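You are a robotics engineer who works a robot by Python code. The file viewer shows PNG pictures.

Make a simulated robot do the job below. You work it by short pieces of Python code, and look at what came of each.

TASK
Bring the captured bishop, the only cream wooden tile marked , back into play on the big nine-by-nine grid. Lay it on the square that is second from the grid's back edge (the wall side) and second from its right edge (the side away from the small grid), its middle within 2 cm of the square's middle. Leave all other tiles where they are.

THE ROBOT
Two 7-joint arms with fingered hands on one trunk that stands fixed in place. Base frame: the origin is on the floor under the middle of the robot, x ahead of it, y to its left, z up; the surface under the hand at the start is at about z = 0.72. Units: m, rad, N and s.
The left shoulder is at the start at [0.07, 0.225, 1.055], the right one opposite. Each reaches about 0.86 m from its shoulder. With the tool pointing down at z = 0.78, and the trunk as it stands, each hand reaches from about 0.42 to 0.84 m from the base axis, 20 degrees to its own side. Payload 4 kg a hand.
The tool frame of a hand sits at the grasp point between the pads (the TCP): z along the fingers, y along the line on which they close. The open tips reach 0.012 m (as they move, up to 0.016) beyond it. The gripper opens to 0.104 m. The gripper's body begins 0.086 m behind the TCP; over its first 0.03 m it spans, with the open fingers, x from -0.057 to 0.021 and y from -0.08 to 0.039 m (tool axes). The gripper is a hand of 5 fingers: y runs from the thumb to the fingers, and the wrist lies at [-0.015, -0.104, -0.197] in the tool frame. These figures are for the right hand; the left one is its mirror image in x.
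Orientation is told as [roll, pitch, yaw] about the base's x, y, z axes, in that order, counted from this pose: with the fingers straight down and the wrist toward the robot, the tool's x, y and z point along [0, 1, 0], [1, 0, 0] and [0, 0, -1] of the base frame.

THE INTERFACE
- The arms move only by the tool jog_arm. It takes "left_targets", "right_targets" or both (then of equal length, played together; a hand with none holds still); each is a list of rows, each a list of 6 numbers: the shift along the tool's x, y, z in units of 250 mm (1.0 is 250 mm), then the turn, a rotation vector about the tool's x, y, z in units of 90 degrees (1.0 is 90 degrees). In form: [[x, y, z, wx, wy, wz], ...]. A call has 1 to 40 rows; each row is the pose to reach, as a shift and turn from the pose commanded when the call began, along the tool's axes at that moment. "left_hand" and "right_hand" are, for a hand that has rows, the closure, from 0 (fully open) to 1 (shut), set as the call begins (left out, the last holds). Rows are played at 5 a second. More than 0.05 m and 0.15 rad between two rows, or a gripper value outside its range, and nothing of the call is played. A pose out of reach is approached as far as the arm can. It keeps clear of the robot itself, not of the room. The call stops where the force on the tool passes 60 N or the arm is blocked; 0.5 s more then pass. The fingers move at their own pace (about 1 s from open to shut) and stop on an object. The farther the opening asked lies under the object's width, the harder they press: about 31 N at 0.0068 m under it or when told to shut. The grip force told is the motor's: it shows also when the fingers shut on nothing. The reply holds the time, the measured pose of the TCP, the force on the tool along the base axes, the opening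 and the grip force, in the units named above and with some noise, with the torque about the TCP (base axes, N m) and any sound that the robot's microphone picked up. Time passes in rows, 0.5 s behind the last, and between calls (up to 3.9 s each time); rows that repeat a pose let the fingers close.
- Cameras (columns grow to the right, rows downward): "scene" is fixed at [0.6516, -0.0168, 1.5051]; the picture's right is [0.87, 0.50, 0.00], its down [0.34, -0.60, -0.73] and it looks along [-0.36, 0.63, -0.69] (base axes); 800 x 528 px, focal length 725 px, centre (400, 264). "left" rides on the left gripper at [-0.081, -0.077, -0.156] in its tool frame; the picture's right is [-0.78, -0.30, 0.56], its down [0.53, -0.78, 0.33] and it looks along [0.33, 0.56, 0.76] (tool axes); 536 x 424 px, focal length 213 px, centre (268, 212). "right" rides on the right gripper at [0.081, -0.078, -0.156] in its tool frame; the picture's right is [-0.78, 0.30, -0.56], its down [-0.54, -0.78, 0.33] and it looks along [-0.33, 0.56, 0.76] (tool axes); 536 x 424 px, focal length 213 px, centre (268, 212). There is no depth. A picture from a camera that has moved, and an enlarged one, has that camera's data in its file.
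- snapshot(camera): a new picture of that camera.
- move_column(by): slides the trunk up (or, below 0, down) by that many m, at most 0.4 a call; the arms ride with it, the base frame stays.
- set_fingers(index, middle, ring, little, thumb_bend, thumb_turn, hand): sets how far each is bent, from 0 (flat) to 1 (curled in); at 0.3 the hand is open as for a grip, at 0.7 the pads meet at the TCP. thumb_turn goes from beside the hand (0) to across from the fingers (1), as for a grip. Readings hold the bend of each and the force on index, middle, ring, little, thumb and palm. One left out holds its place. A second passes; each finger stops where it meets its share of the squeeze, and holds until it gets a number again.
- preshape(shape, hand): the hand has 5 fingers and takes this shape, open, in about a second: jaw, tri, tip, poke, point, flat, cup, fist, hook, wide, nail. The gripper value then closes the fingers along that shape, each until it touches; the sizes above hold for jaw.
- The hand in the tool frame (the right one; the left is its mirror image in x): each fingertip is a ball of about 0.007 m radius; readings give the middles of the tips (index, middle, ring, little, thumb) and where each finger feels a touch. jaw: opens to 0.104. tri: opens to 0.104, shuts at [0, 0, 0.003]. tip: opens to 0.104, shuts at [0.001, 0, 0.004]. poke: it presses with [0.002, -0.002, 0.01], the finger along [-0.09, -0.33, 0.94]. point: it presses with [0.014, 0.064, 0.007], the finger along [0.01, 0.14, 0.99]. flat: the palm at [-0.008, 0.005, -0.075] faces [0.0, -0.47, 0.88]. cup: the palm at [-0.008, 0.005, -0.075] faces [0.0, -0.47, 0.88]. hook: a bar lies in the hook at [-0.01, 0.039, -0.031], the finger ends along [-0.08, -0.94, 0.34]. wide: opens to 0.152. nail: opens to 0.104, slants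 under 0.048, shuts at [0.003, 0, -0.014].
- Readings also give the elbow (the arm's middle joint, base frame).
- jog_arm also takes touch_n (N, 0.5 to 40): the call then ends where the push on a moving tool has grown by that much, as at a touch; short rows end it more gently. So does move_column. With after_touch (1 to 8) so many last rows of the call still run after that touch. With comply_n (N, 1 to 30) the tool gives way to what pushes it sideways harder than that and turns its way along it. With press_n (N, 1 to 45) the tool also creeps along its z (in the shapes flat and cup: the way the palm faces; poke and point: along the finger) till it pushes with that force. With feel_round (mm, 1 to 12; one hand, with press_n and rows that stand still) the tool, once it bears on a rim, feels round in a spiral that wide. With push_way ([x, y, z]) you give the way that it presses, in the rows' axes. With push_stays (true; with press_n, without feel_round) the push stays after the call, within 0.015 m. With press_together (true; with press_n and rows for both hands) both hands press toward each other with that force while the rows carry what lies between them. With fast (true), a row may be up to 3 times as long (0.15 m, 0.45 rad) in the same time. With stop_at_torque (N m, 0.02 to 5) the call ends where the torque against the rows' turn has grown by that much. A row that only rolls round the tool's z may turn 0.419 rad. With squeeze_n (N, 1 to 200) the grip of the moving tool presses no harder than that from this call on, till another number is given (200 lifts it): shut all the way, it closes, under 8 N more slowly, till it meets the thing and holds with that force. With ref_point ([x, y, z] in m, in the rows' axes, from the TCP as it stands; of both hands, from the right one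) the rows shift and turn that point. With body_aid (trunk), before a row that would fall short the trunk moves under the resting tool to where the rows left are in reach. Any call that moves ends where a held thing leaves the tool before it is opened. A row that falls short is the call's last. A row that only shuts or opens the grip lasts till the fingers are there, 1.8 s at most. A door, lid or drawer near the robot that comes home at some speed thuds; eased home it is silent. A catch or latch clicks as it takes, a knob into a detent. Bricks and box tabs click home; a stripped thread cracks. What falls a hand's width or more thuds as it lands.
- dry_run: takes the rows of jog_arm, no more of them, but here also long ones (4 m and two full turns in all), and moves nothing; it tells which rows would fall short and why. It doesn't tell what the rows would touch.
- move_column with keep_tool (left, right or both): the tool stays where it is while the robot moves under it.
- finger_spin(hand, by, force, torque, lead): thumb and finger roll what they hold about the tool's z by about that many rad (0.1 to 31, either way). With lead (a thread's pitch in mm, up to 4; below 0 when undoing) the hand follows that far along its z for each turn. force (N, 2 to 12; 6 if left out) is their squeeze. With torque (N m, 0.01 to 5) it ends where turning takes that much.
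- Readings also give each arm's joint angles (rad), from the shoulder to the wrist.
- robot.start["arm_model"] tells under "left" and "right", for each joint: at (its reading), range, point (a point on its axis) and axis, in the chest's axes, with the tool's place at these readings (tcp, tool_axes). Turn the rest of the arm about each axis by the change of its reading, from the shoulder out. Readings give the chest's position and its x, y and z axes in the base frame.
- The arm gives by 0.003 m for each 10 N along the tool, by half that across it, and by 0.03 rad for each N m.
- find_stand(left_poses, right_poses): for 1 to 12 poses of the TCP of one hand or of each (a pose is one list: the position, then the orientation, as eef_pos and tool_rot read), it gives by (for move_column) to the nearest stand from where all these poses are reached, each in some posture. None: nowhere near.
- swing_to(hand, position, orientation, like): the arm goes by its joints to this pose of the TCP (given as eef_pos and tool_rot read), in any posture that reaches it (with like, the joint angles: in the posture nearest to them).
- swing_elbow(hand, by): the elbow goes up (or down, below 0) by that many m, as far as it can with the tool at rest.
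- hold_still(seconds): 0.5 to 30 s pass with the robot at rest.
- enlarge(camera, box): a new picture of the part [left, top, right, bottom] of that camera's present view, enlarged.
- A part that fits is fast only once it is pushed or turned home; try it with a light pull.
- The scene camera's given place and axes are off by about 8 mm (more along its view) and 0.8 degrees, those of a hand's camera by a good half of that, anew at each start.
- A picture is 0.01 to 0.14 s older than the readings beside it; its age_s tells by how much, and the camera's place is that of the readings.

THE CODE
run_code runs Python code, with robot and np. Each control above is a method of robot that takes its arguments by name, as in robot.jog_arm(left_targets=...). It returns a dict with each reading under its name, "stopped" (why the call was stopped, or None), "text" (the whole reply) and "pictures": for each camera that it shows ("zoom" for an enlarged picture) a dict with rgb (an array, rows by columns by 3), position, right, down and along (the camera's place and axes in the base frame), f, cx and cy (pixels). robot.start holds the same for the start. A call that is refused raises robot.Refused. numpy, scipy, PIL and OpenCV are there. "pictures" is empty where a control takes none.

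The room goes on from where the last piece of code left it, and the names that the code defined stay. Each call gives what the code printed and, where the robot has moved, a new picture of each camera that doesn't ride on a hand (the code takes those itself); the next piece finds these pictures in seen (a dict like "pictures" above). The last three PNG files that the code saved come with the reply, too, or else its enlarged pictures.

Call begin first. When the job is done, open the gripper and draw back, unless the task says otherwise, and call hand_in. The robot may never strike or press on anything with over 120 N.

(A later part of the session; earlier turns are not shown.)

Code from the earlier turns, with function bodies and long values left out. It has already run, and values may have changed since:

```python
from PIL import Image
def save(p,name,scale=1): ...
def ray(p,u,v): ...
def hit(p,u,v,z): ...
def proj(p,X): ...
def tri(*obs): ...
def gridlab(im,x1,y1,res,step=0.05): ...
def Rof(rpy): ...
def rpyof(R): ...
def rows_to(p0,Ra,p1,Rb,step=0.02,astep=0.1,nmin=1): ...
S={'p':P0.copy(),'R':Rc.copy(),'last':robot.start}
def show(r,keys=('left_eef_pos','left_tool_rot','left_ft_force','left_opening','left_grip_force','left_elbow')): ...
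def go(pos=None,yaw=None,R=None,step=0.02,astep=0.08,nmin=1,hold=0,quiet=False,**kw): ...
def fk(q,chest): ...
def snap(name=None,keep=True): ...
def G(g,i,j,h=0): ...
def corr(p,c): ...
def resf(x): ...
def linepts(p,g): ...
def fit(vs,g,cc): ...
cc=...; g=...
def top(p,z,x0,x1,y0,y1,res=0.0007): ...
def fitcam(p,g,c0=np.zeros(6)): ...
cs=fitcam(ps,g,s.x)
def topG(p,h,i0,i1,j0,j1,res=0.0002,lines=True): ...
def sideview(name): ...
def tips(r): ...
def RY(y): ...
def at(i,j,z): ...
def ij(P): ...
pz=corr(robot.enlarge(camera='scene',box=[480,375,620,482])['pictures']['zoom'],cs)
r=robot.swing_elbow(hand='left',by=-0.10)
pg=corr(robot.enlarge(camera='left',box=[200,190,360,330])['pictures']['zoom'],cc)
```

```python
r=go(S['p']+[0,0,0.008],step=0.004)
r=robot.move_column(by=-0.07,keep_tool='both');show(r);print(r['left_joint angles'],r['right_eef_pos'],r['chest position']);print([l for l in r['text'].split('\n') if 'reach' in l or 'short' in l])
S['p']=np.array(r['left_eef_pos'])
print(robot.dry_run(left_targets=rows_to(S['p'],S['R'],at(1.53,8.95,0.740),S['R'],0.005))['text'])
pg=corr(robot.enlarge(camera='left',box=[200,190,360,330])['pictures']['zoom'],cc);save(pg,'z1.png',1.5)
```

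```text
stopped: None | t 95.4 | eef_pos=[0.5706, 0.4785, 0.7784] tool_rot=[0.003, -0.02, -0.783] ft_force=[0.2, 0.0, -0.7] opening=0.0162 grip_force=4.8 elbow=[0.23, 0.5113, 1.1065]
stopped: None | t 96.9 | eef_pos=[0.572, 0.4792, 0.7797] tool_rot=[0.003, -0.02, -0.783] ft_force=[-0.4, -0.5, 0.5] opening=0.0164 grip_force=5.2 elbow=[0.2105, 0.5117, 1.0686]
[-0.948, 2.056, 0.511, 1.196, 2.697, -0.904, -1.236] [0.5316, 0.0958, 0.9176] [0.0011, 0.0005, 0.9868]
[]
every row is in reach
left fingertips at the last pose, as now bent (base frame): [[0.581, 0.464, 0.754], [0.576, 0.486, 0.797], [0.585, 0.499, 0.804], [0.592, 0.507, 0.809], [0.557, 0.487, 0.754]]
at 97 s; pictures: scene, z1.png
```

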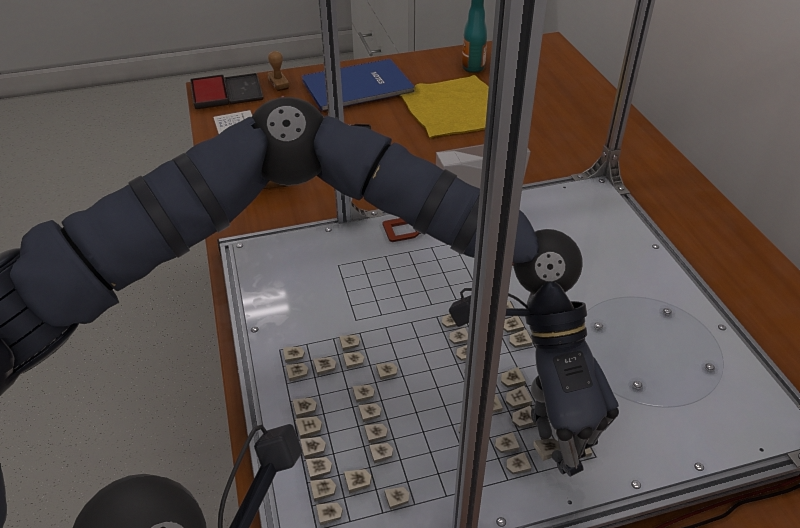

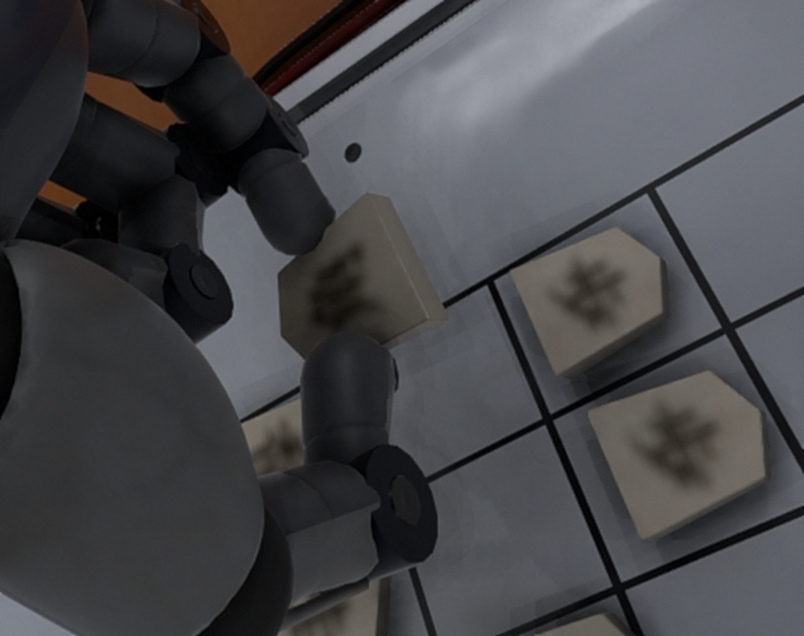

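```python
r=go(at(1.51,8.97,0.755),step=0.005,hold=2)
print(ij(tips(r)[[0,4]]),tips(r)[[0,4]],r.get('left_touch'))
pg=corr(robot.enlarge(camera='left',box=[200,190,360,330])['pictures']['zoom'],cc);save(pg,'z1.png',1.5)
pz=corr(robot.enlarge(camera='scene',box=[480,375,620,482])['pictures']['zoom'],cs);save(pz,'z2.png')
```

```text
stopped: None | t 98.4 | eef_pos=[0.5733, 0.4777, 0.7535] tool_rot=[0.003, -0.02, -0.783] ft_force=[-1.0, 0.5, 0.5] opening=0.0164 grip_force=4.9 elbow=[0.2189, 0.5124, 1.0584]
[[1.6159 9.4217]
 [1.6353 8.3297]] [[0.5813 0.4657 0.7681]
 [0.5576 0.4883 0.768 ]] [[-0.0025, 0.0104, -0.0106], None, None, None, [-0.0009, -0.012, -0.0081]]
at 98 s; pictures: scene, z1.png, z2.png
```

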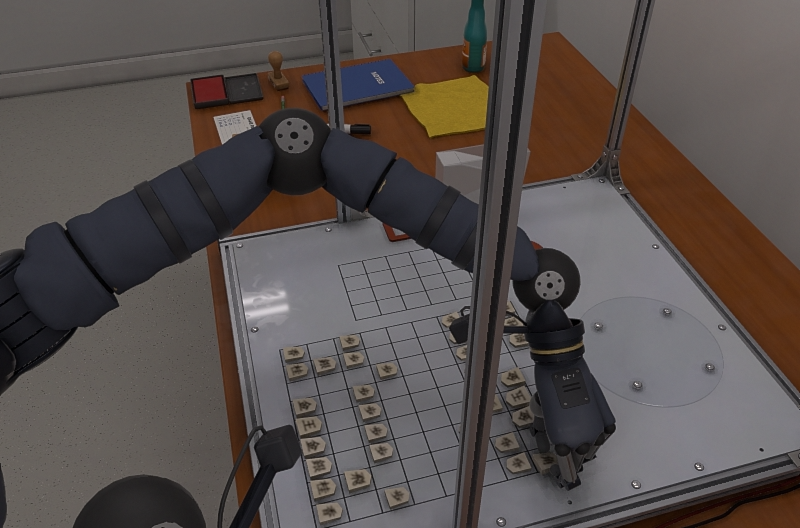

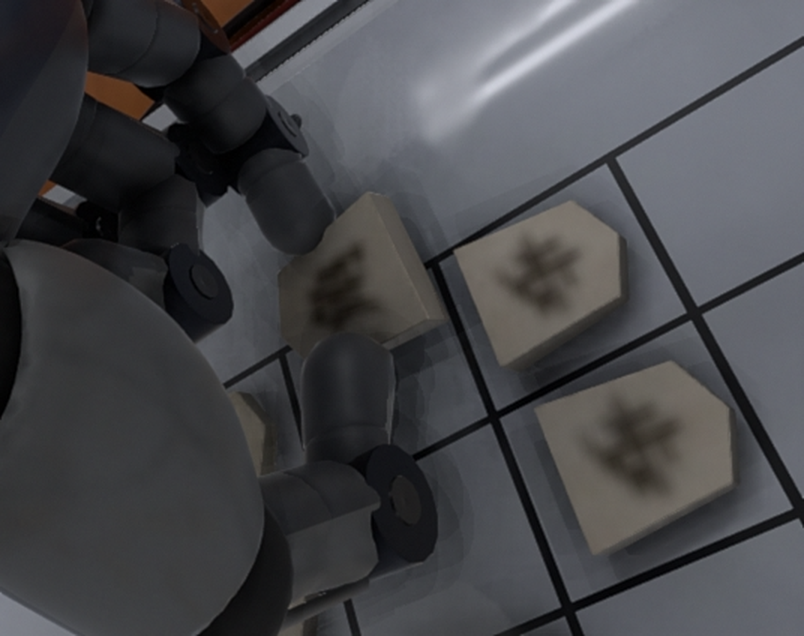

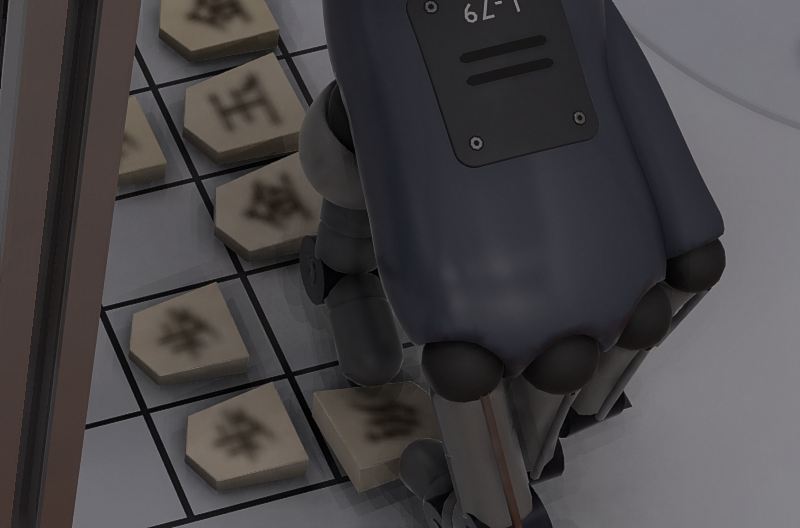

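```python
for nm,a,b in (('baseL',(429,320),(312,393)),('baseR',(371,194),(353,470)),('knuckle',(405,500),(309,270)),('pawn',(502,368),(275,382))):
    X,e=tri((pg,a[0]/1.5,a[1]/1.5),(pz,*b));print(nm,X,ij(X),np.round(e,4))
```

```text
baseL [0.5497 0.4737 0.7696] [2.061 8.488] [0.0001 0.0001]
baseR [0.5664 0.457  0.7733] [2.063  9.2752] [0.0004 0.0004]
knuckle [0.5377 0.4983 0.7797] [1.8227 7.6239] [0.0001 0.0001]
pawn [0.5394 0.4771 0.7615] [2.1916 8.1641] [0.0005 0.0005]
at 98 s; pictures: none, as the robot has not moved
```

```python
r=go(at(1.41,8.97,0.754),step=0.002,hold=1)
r=go(at(1.41,8.97,0.7435),step=0.001,touch_n=2.0)
print(ij(tips(r)[[0,4]]),tips(r)[[0,4]],r.get('left_touch'),r['left_finger forces'])
pg=corr(robot.enlarge(camera='left',box=[200,190,360,330])['pictures']['zoom'],cc);save(pg,'z1.png',1.5)
pz=corr(robot.enlarge(camera='scene',box=[480,375,620,482])['pictures']['zoom'],cs);save(pz,'z2.png')
```

```text
stopped: None | t 99.2 | eef_pos=[0.5762, 0.478, 0.7536] tool_rot=[0.002, -0.02, -0.786] ft_force=[0.1, -0.1, -0.5] opening=0.0165 grip_force=5.0 elbow=[0.2231, 0.5096, 1.0558]
NOTE time: 101.7
left_eef_pos: [0.5754, 0.479, 0.746]
left_tool_rot: [0.002, -0.02, -0.786]
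left_ft_force: [-0.2, -0.4, 1.0]
left_moment: [0.01, 0.02, -0.01]
left_opening: 0.0168
left_grip_force: 5.2
left_shape: nail
left_bend: [0.73, 1.0, 1.0, 1.0, 0.5, 1.0]
left_finger forces: [5.1, 0.0, 0.0, 0.0, 5.9,
stopped: stopped in row 10 (left hand): the force on the tool changed by as much as was asked; the commanded pose now lies on the row's line, as far along as the tool got | t 101.7 | eef_pos=[0.5754, 0.479, 0.746] tool_rot=[0.002, -0.02, -0.786] ft_force=[-0.2, -0.4, 1.0] opening=0.0168 grip_force=5.2 elbow=[0.2241, 0.5104, 1.051]
[[1.5524 9.4646]
 [1.5532 8.3851]] [[0.5839 0.4665 0.7594]
 [0.561  0.4893 0.7605]] [[-0.0021, 0.0099, -0.0108], None, None, None, [-0.0023, -0.0124, -0.0088]] [5.1, 0.0, 0.0, 0.0, 5.9, 0.1]
at 102 s; pictures: scene, z1.png, z2.png
```

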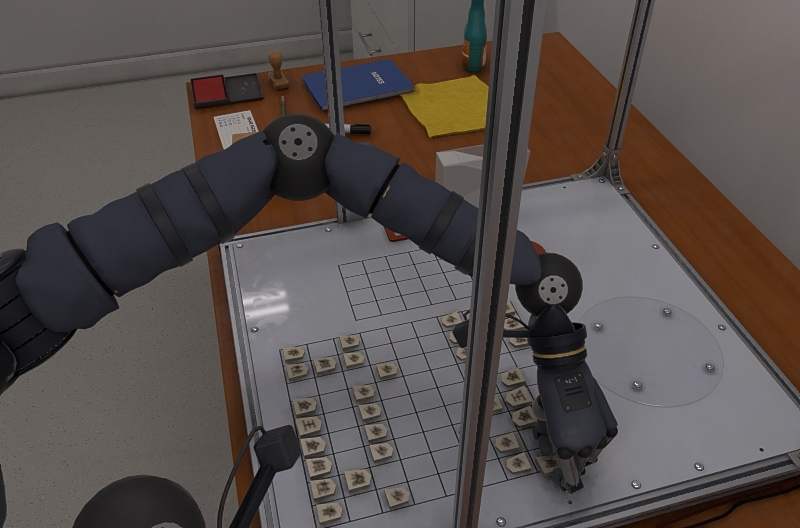

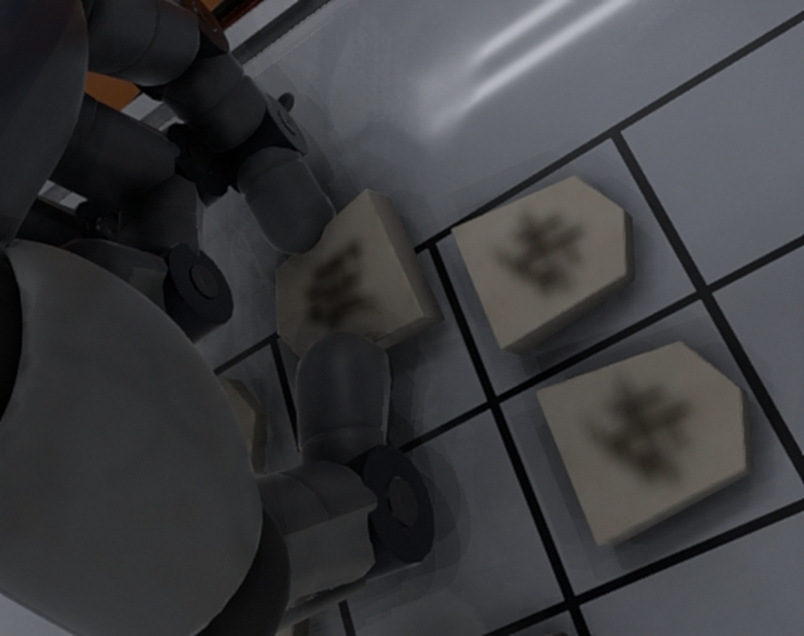

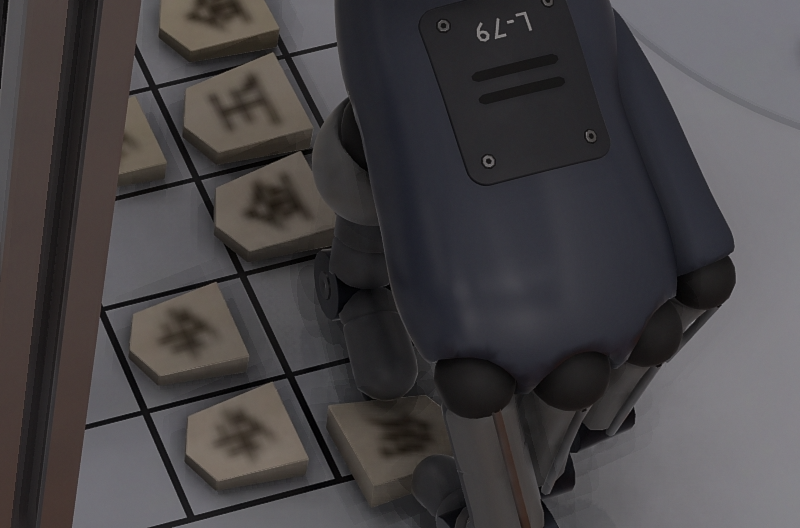

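```python
r=go(nmin=8,left_hand=0.72)
print(ij(tips(r)[[0,4]]),r['left_finger forces'])
r=go(S['p']+[0,0,0.035],step=0.004,hold=2)
pg=corr(robot.enlarge(camera='left',box=[200,190,360,330])['pictures']['zoom'],cc);save(pg,'z1.png',1.5)
pz=corr(robot.enlarge(camera='scene',box=[480,375,620,482])['pictures']['zoom'],cs);save(pz,'z2.png')
Image.fromarray(topG(pg,0.007,-0.2,3.2,6,10.3)).save('t.png')
```

```text
stopped: None | t 104.0 | eef_pos=[0.5755, 0.4791, 0.7456] tool_rot=[0.003, -0.023, -0.782] ft_force=[0.2, 0.1, 0.2] opening=0.0288 grip_force=0.0 elbow=[0.2241, 0.5104, 1.051]
[[1.5204 9.7064]
 [1.5251 8.2339]] [0.0, 0.0, 0.1, 0.0, 0.1, 0.0]
stopped: None | t 106.3 | eef_pos=[0.5761, 0.4797, 0.7817] tool_rot=[0.001, -0.022, -0.785] ft_force=[0.6, -0.7, 0.8] opening=0.0288 grip_force=0.0 elbow=[0.2166, 0.5097, 1.0631]
at 106 s; pictures: scene, z1.png, z2.png, t.png
```

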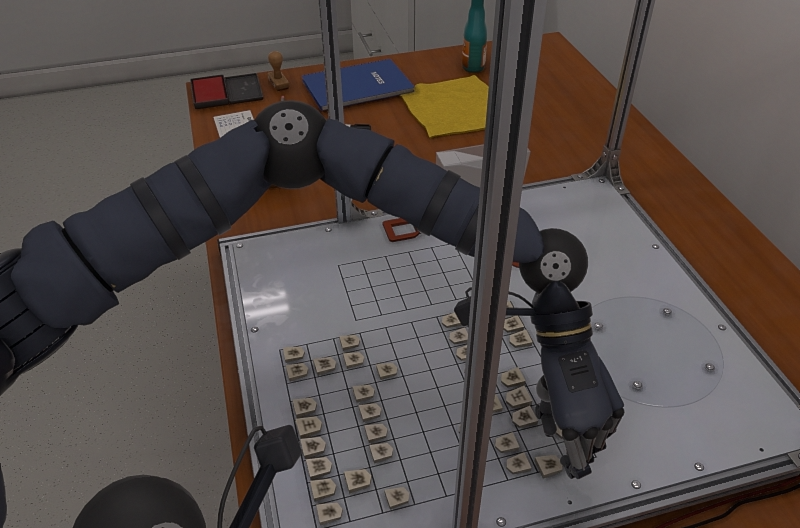

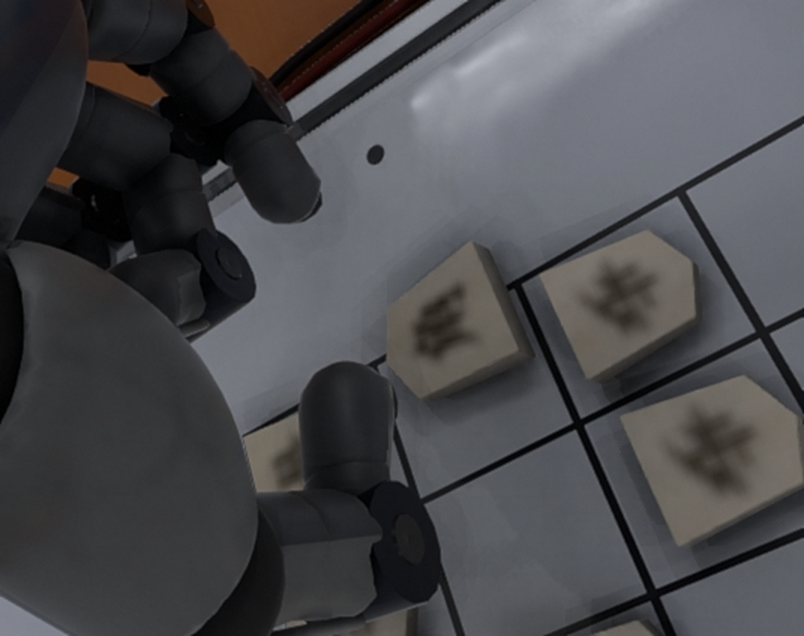

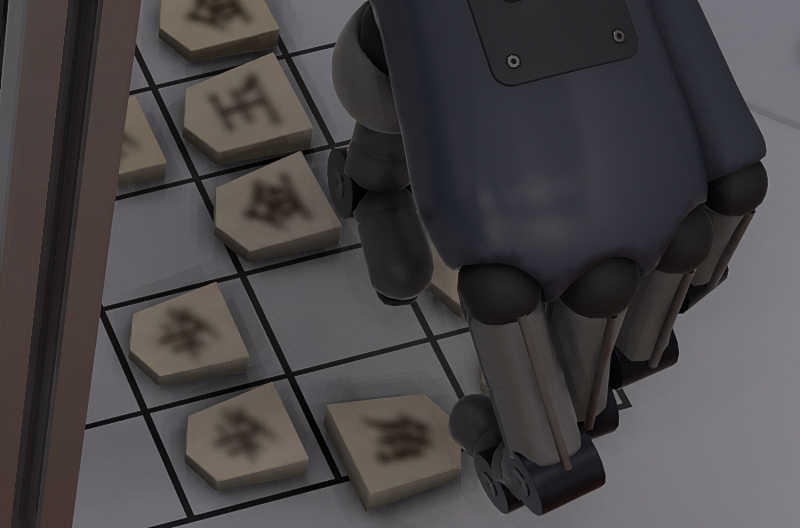

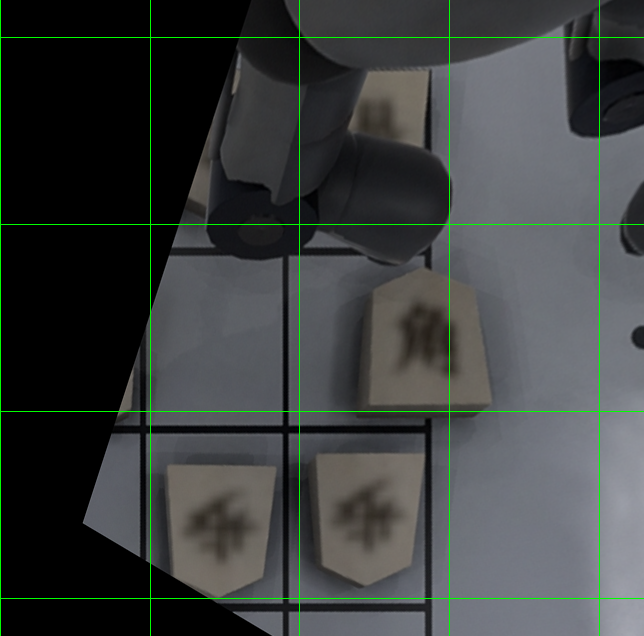

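```python
r=go(at(1.55,8.9,0.81),R=Rof([0,0,np.radians(-44.9)]),step=0.01)
r=robot.preshape(shape='poke',hand='left');print(r['left_fingertips'],r['left_bend'])
r=robot.hold_still(seconds=0.5);print(r['left_fingertips'],r['left_opening']);S['last']=r
pg=corr(robot.enlarge(camera='left',box=[200,190,360,330])['pictures']['zoom'],cc);save(pg,'z1.png',1.5)
pz=corr(robot.enlarge(camera='scene',box=[480,375,620,482])['pictures']['zoom'],cs);save(pz,'z2.png')
Image.fromarray(topG(pz,0.007,-0.2,3.2,6,10.3)).save('t.png')
```

```text
stopped: None | t 107.3 | eef_pos=[0.5713, 0.479, 0.8109] tool_rot=[0.002, 0.0, -0.786] ft_force=[-0.6, 0.7, -0.9] opening=0.0288 grip_force=0.2 elbow=[0.2074, 0.509, 1.0815]
[[-0.0021, 0.0038, 0.0034], [0.0089, -0.0035, -0.044], [0.0246, -0.0066, -0.0521], [0.0383, -0.0082, -0.0539], [-0.011, 0.0008, -0.0372]] [0.7, 0.91, 0.93, 0.91, 1.0, 0.94]
[[-0.0024, 0.0007, 0.0034], [0.0086, -0.0036, -0.0468], [0.0249, -0.0074, -0.0547], [0.037, -0.0082, -0.062], [-0.0056, -0.003, -0.0404]] 0.0001
at 109 s; pictures: scene, z1.png, z2.png, t.png
```

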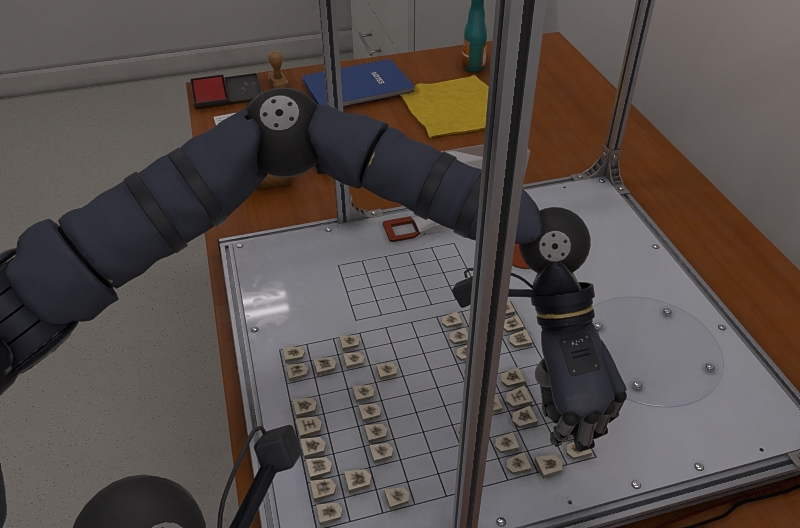

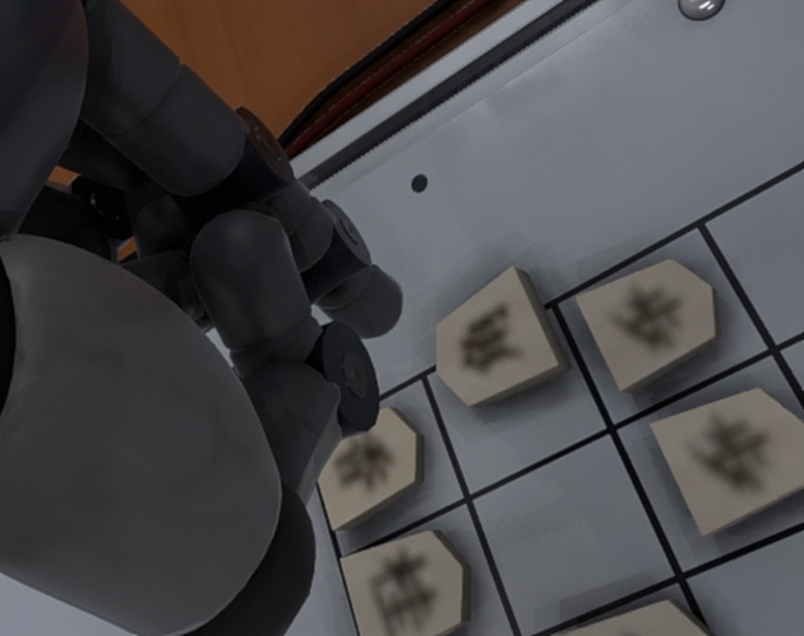

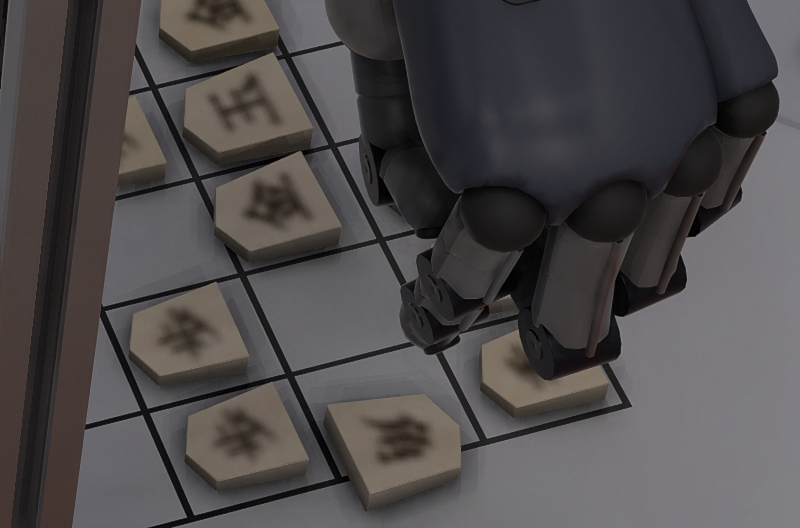

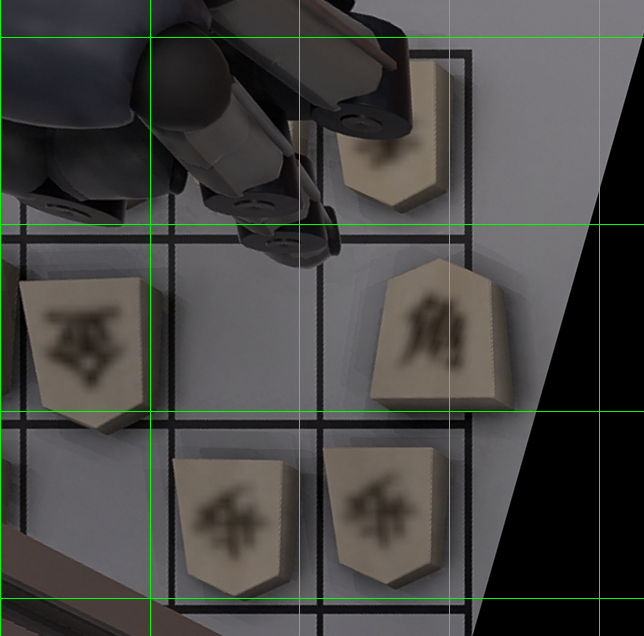

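```python
off=S['R']@np.array([-0.0024,0.0003,0.0]);
def tipat(i,j,z): return at(i,j,z)-off
r=go(tipat(1.61,8.89,0.777),step=0.006,hold=2);print(ij(tips(r)[0]),tips(r)[0])
r=go(tipat(1.61,8.89,0.766),step=0.001,touch_n=1.5,quiet=True);show(r);print(ij(tips(r)[0]),tips(r)[0],r['left_finger forces'])
r=go(nmin=6,press_n=2,push_way=[0,0,1],quiet=True);show(r);print(ij(tips(r)[0]),tips(r)[0],r['left_finger forces'])
d=G(g,0,0)-G(g,0,1);d/=np.linalg.norm(d)
r=go(S['p']+d*0.012,step=0.0015,press_n=2,push_way=[0,0,1],quiet=True);show(r);print(ij(tips(r)[0]),tips(r)[0],r['left_finger forces'])
pg=corr(robot.enlarge(camera='left',box=[200,190,360,330])['pictures']['zoom'],cc);save(pg,'z1.png',1.5)
pz=corr(robot.enlarge(camera='scene',box=[480,375,620,482])['pictures']['zoom'],cs);save(pz,'z2.png')
Image.fromarray(topG(pg,0.007,-0.2,3.2,6,10.3)).save('t.png')
```

```text
stopped: None | t 111.2 | eef_pos=[0.5734, 0.48, 0.7768] tool_rot=[0.002, 0.0, -0.786] ft_force=[-0.3, 0.6, 1.0] opening=0.0001 grip_force=0.0 elbow=[0.2137, 0.5095, 1.067]
[1.5587 8.9218] [0.5722 0.4778 0.7734]
NOTE time: 114.2
left_eef_pos: [0.5719, 0.4798, 0.7678]
left_tool_rot: [0.002, 0.0, -0.786]
left_ft_force: [-1.0, -0.5, 0.0]
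left_moment: [-0.01, 0.0, -0.02]
left_opening: 0.0001
left_grip_force: 0.1
left_shape: poke
left_bend: [0.71, 0.93, 0.95, 0.96, 1.0, 1.0]
left_finger forces: [0.0, 0.0, 0.0, 0.0, 0
stopped: stopped in row 12 (left hand): the force on the tool changed by as much as was asked; the commanded pose now lies on the row's line, as far along as the tool got | t 114.2 | eef_pos=[0.5719, 0.4798, 0.7678] tool_rot=[0.002, 0.0, -0.786] ft_force=[-1.0, -0.5, 0.0] opening=0.0001 grip_force=0.1 elbow=[0.2189, 0.512, 1.0628]
[1.58   8.8243] [0.5696 0.4793 0.7645] [0.0, 0.0, 0.0, 0.0, 0.0, 0.0]
NOTE time: 115.7
left_eef_pos: [0.573, 0.4807, 0.7682]
left_tool_rot: [0.002, 0.0, -0.786]
left_ft_force: [0.7, -0.3, 1.7]
left_mean force: [-0.13, -0.19, 1.64]
left_moment: [0.01, 0.04, 0.01]
left_opening: 0.0001
left_grip_force: 0.0
left_shape: poke
left_bend: [0.71, 0.93, 0.95, 0.96, 1.0, 1.0]
left_fi
stopped: None | t 115.7 | eef_pos=[0.573, 0.4807, 0.7682] tool_rot=[0.002, 0.0, -0.786] ft_force=[0.7, -0.3, 1.7] opening=0.0001 grip_force=0.0 elbow=[0.2145, 0.5103, 1.0592]
[1.561  8.8424] [0.5705 0.4794 0.7659] [2.4, 0.0, 0.0, 0.0, 0.0, 0.1]
NOTE time: 117.8
left_eef_pos: [0.564, 0.4879, 0.7665]
left_tool_rot: [0.002, 0.0, -0.786]
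left_ft_force: [0.4, 0.7, 1.3]
left_moment: [-0.01, -0.03, 0.0]
left_opening: 0.0001
left_grip_force: 0.1
left_shape: poke
left_bend: [0.7, 0.93, 0.95, 0.96, 1.0, 1.0]
left_finger forces: [0.8, 0.1, 0.1, 0.0, 0.1, 
stopped: None | t 117.8 | eef_pos=[0.564, 0.4879, 0.7665] tool_rot=[0.002, 0.0, -0.786] ft_force=[0.4, 0.7, 1.3] opening=0.0001 grip_force=0.1 elbow=[0.2088, 0.5164, 1.061]
[1.584  8.5233] [0.5631 0.4856 0.764 ] [0.8, 0.1, 0.1, 0.0, 0.1, 0.0]
at 118 s; pictures: scene, z1.png, z2.png, t.png
```

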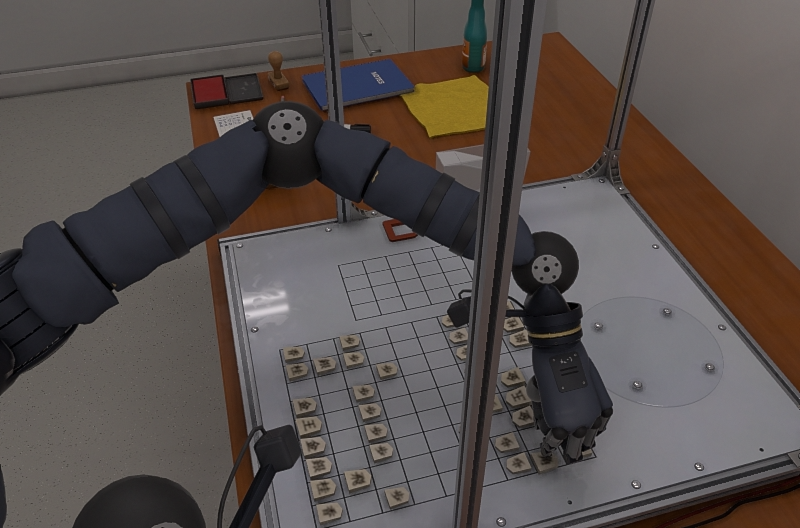

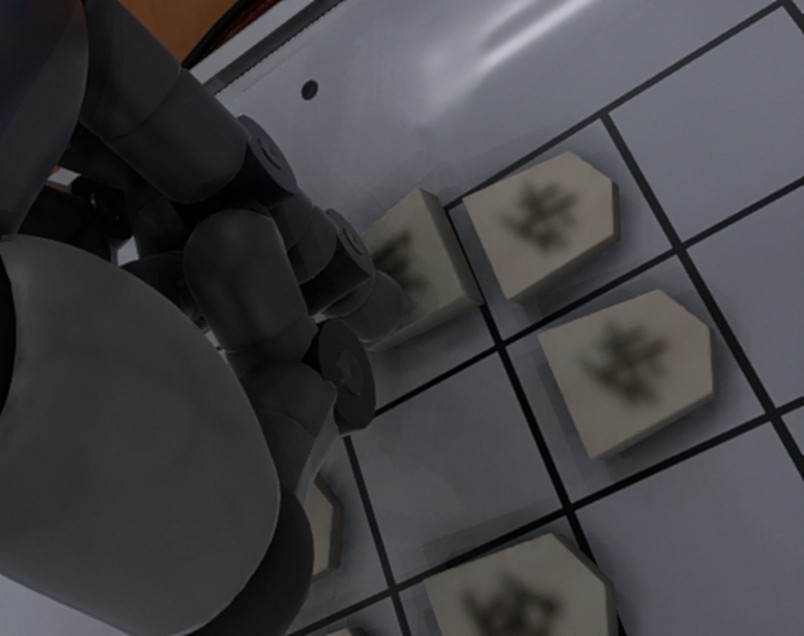

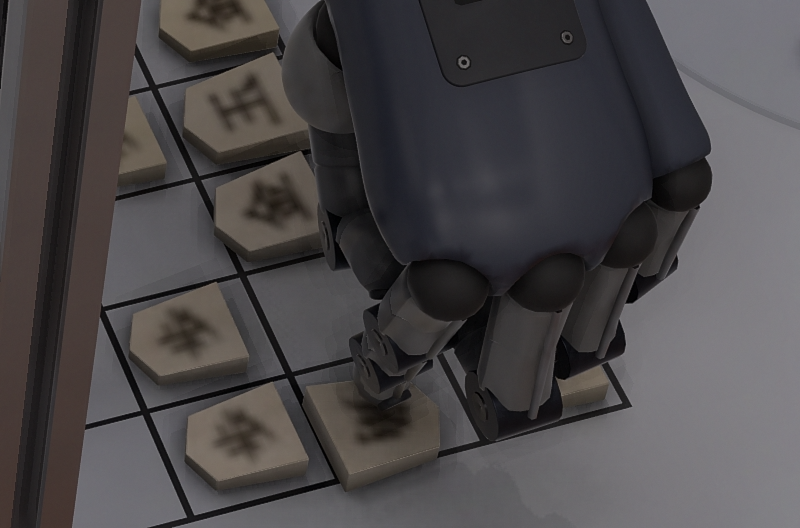

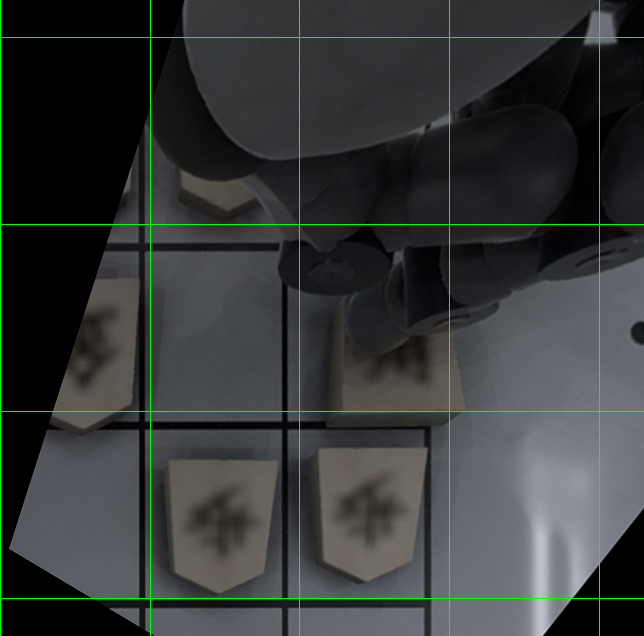

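```python
r=go(S['p']+[0,0,0.045],step=0.005)
r=robot.preshape(shape='jaw',hand='left')
r=robot.set_fingers(ring=0.95,little=0.96,hand='left')
r=robot.set_fingers(index=0.6,middle=0.6,thumb_bend=0.0,thumb_turn=0.5,hand='left')
r=robot.hold_still(seconds=0.5);print(r['left_fingertips'],r['left_bend']);S['last']=r
pg=corr(robot.enlarge(camera='left',box=[200,170,380,330])['pictures']['zoom'],cc);save(pg,'z1.png',1.5)
pz=corr(robot.enlarge(camera='scene',box=[480,375,620,482])['pictures']['zoom'],cs);save(pz,'z2.png')
Image.fromarray(np.hstack([topG(pz,0.007,-0.2,3.2,6,10.3),topG(pg,0.007,-0.2,3.2,6,10.3)])).save('t.png')
```

```text
stopped: None | t 120.2 | eef_pos=[0.5635, 0.4866, 0.813] tool_rot=[0.003, 0.003, -0.782] ft_force=[0.3, 0.7, 0.0] opening=0.0001 grip_force=0.0 elbow=[0.2013, 0.5157, 1.0735]
[[-0.007, 0.0392, 0.0086], [0.0123, 0.0417, 0.0043], [0.0305, 0.0207, 0.0002], [0.0437, 0.0138, -0.0085], [-0.0147, -0.0705, -0.0025]] [0.41, 0.44, 0.59, 0.63, 0.28, 0.87]
at 124 s; pictures: scene, z1.png, z2.png, t.png
```

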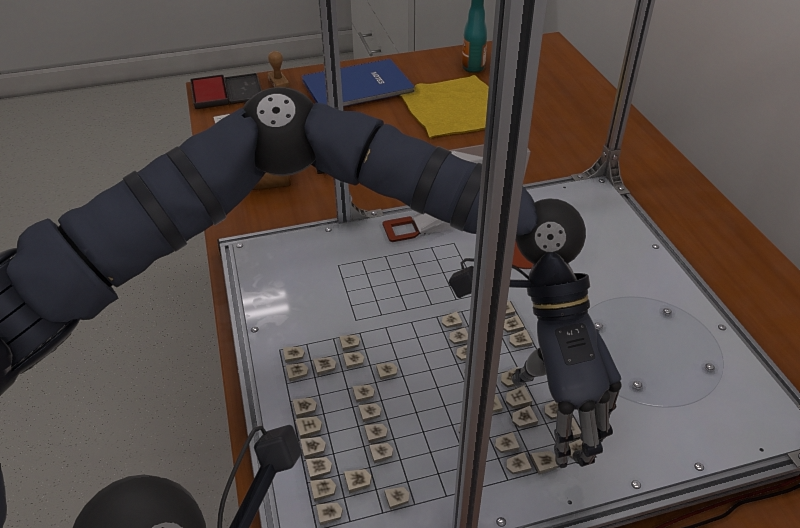

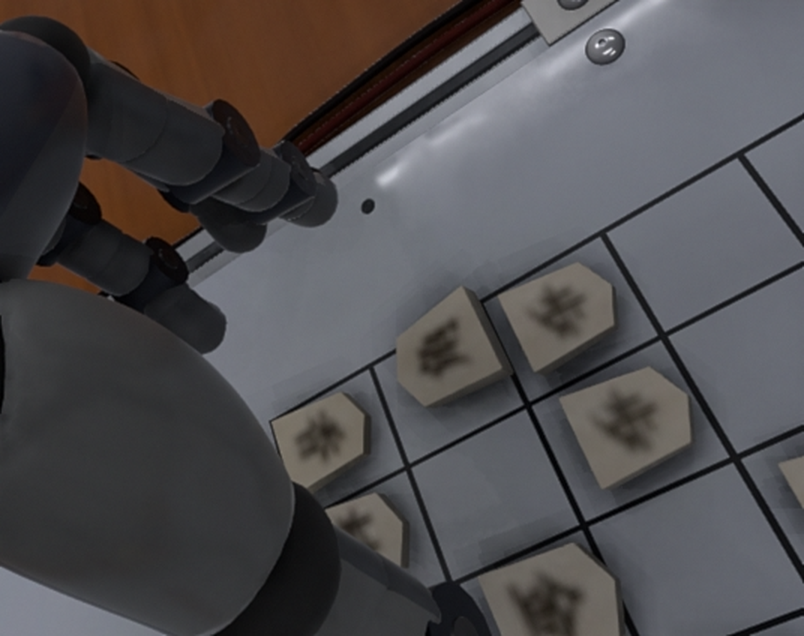

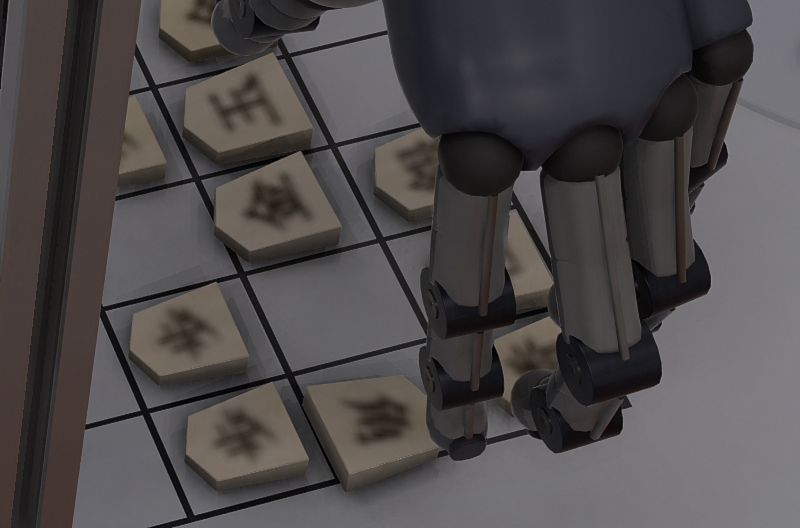

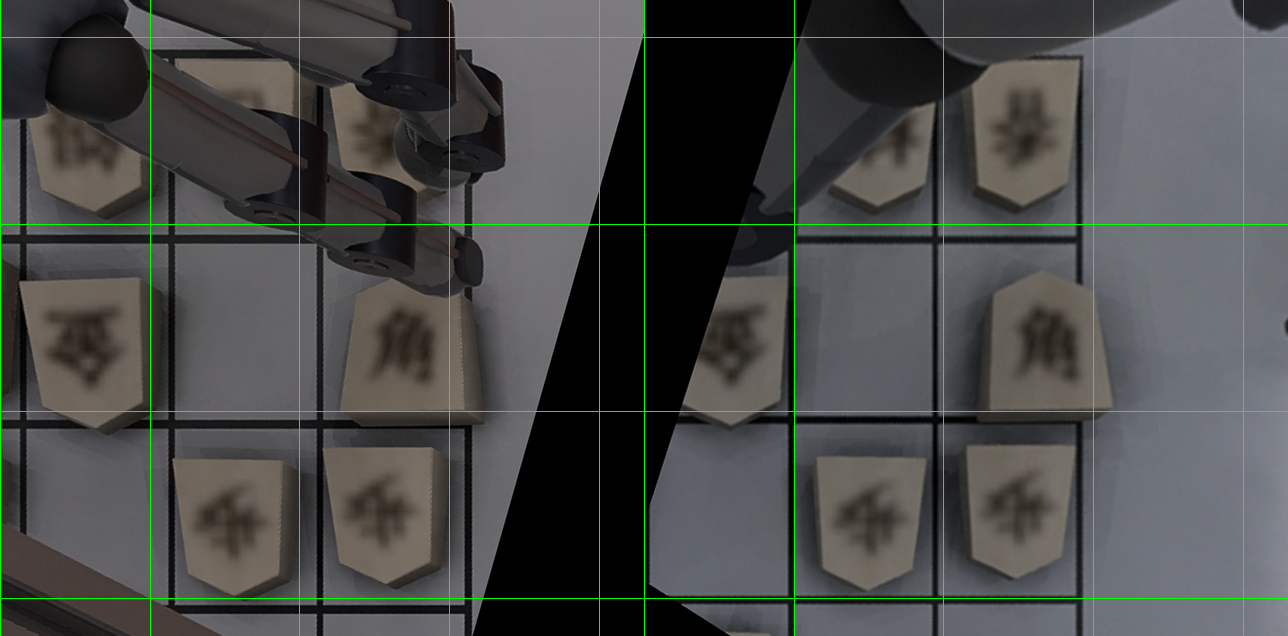

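```python
for k in range(3):
    r=robot.hold_still(seconds=2);print(r['left_fingertips'],r['left_bend'],r['left_finger forces'])
S['last']=r
pz=corr(robot.enlarge(camera='scene',box=[480,345,660,482])['pictures']['zoom'],cs);save(pz,'z2.png')
snap('l.png',keep=False)
```

```text
[[-0.0059, 0.0319, 0.0068], [0.0105, 0.0216, 0.0036], [0.0271, 0.0001, -0.0078], [0.0357, -0.004, -0.0142], [-0.0303, -0.0745, -0.0091]] [0.48, 0.58, 0.74, 0.75, 0.14, 0.79] [0.1, 0.1, 0.0, 0.0, 0.0, 0.1]
[[-0.0059, 0.0319, 0.0068], [0.0115, 0.0211, 0.0042], [0.0247, -0.0153, -0.0189], [0.0358, -0.0094, -0.0185], [-0.038, -0.0781, -0.0134]] [0.48, 0.6, 0.8, 0.77, 0.0, 0.73] [0.0, 0.1, 0.0, 0.0, 0.0, 0.0]
[[-0.0059, 0.0319, 0.0068], [0.0115, 0.0211, 0.0042], [0.0236, -0.0218, -0.0302], [0.0363, -0.0074, -0.018], [-0.0553, -0.0769, -0.0202]] [0.48, 0.6, 0.85, 0.77, 0.0, 0.62] [0.0, 0.1, 0.0, 0.1, 0.1, 0.0]
at 130 s; pictures: scene, z2.png, l.png
```

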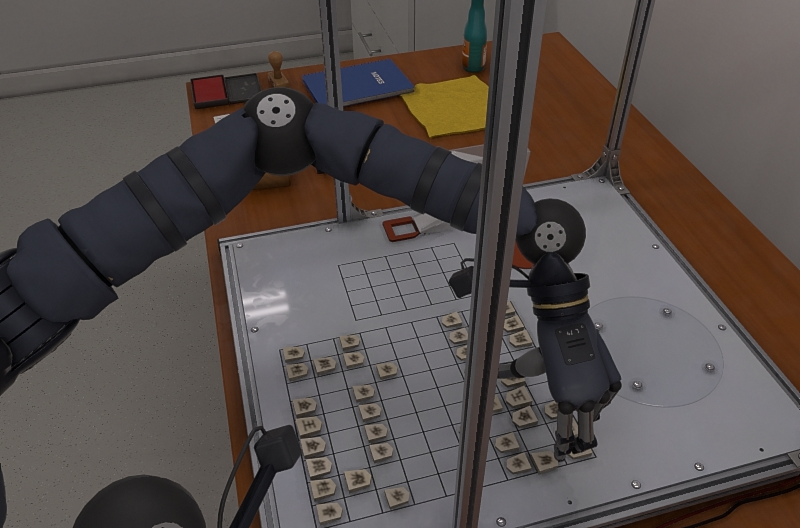

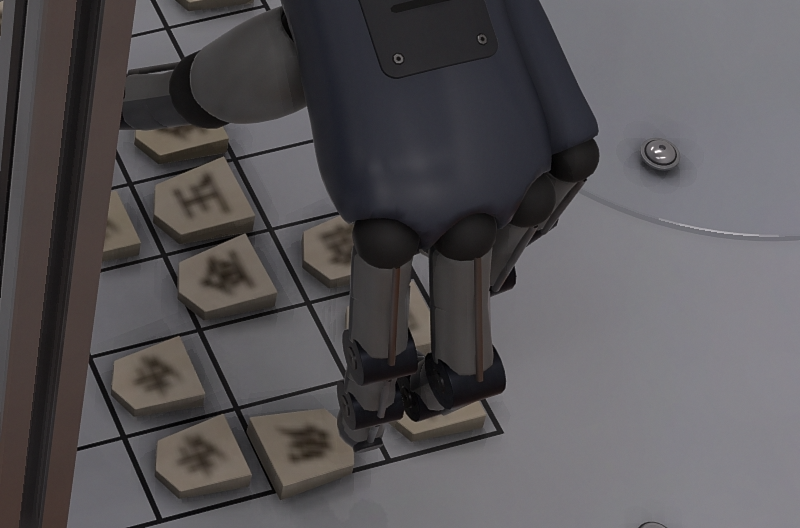

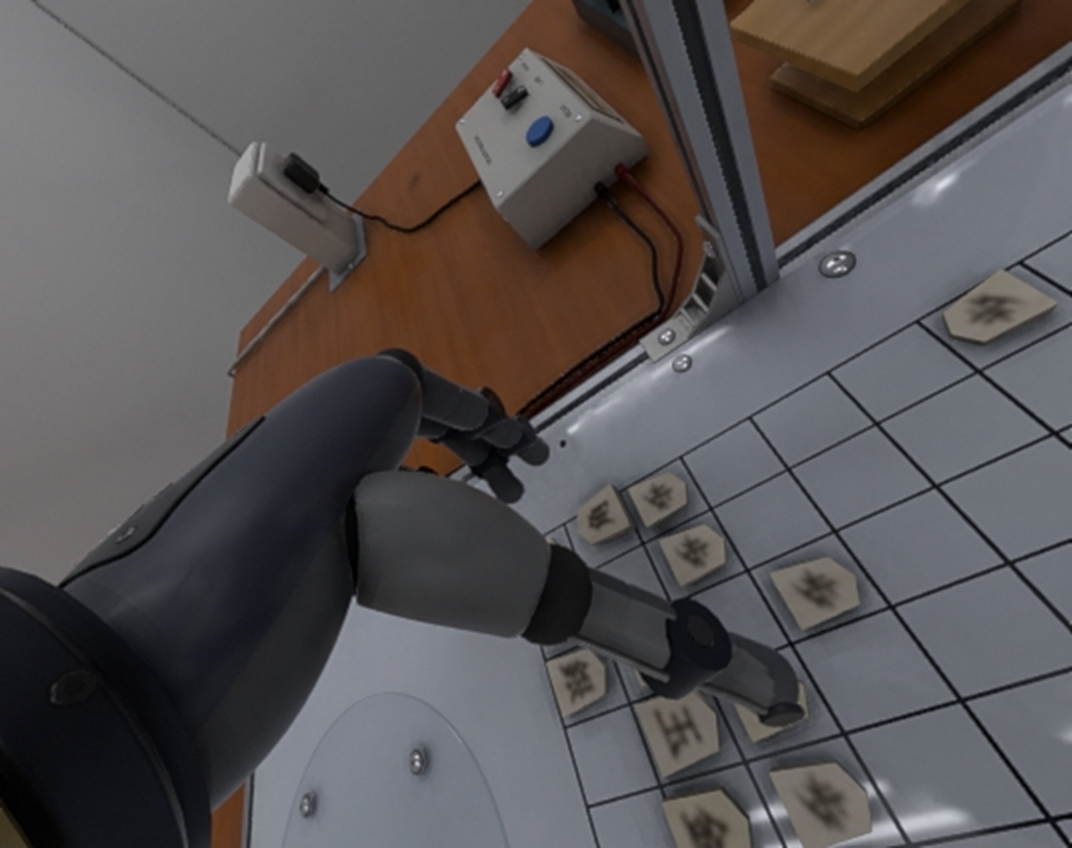

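```python
r=go(nmin=1,squeeze_n=200)
r=robot.set_fingers(index=0.6,middle=0.6,ring=0.95,little=0.96,thumb_bend=0.0,thumb_turn=0.5,hand='left')
for k in range(3):
    r=robot.hold_still(seconds=1.5);print(r['left_fingertips'],r['left_bend'],r['left_finger forces'])
S['last']=r
pz=corr(robot.enlarge(camera='scene',box=[480,345,660,482])['pictures']['zoom'],cs);save(pz,'z2.png')
snap('l.png',keep=False)
```

```text
stopped: None | t 130.9 | eef_pos=[0.5637, 0.4869, 0.8126] tool_rot=[0.003, 0.002, -0.783] ft_force=[0.2, 0.0, 0.4] opening=0.1056 grip_force=0.0 elbow=[0.202, 0.5148, 1.0782]
[[-0.0057, 0.0196, 0.0043], [0.0115, 0.0211, 0.0042], [0.0236, -0.0148, -0.0551], [0.0348, -0.0144, -0.0581], [-0.0723, -0.0717, -0.0296]] [0.6, 0.6, 0.95, 0.95, 0.03, 0.47] [0.0, 0.0, 0.1, 0.0, 0.0, 0.1]
[[-0.0057, 0.0196, 0.0043], [0.0115, 0.0211, 0.0042], [0.0241, -0.015, -0.0537], [0.0353, -0.0133, -0.061], [-0.0723, -0.0717, -0.0296]] [0.6, 0.6, 0.95, 0.96, 0.03, 0.47] [0.1, 0.1, 0.1, 0.0, 0.0, 0.0]
[[-0.0057, 0.0196, 0.0043], [0.0115, 0.0211, 0.0042], [0.0241, -0.015, -0.0537], [0.0353, -0.0133, -0.061], [-0.0723, -0.0717, -0.0296]] [0.6, 0.6, 0.95, 0.96, 0.03, 0.47] [0.0, 0.0, 0.0, 0.1, 0.1, 0.0]
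at 137 s; pictures: scene, z2.png, l.png
```

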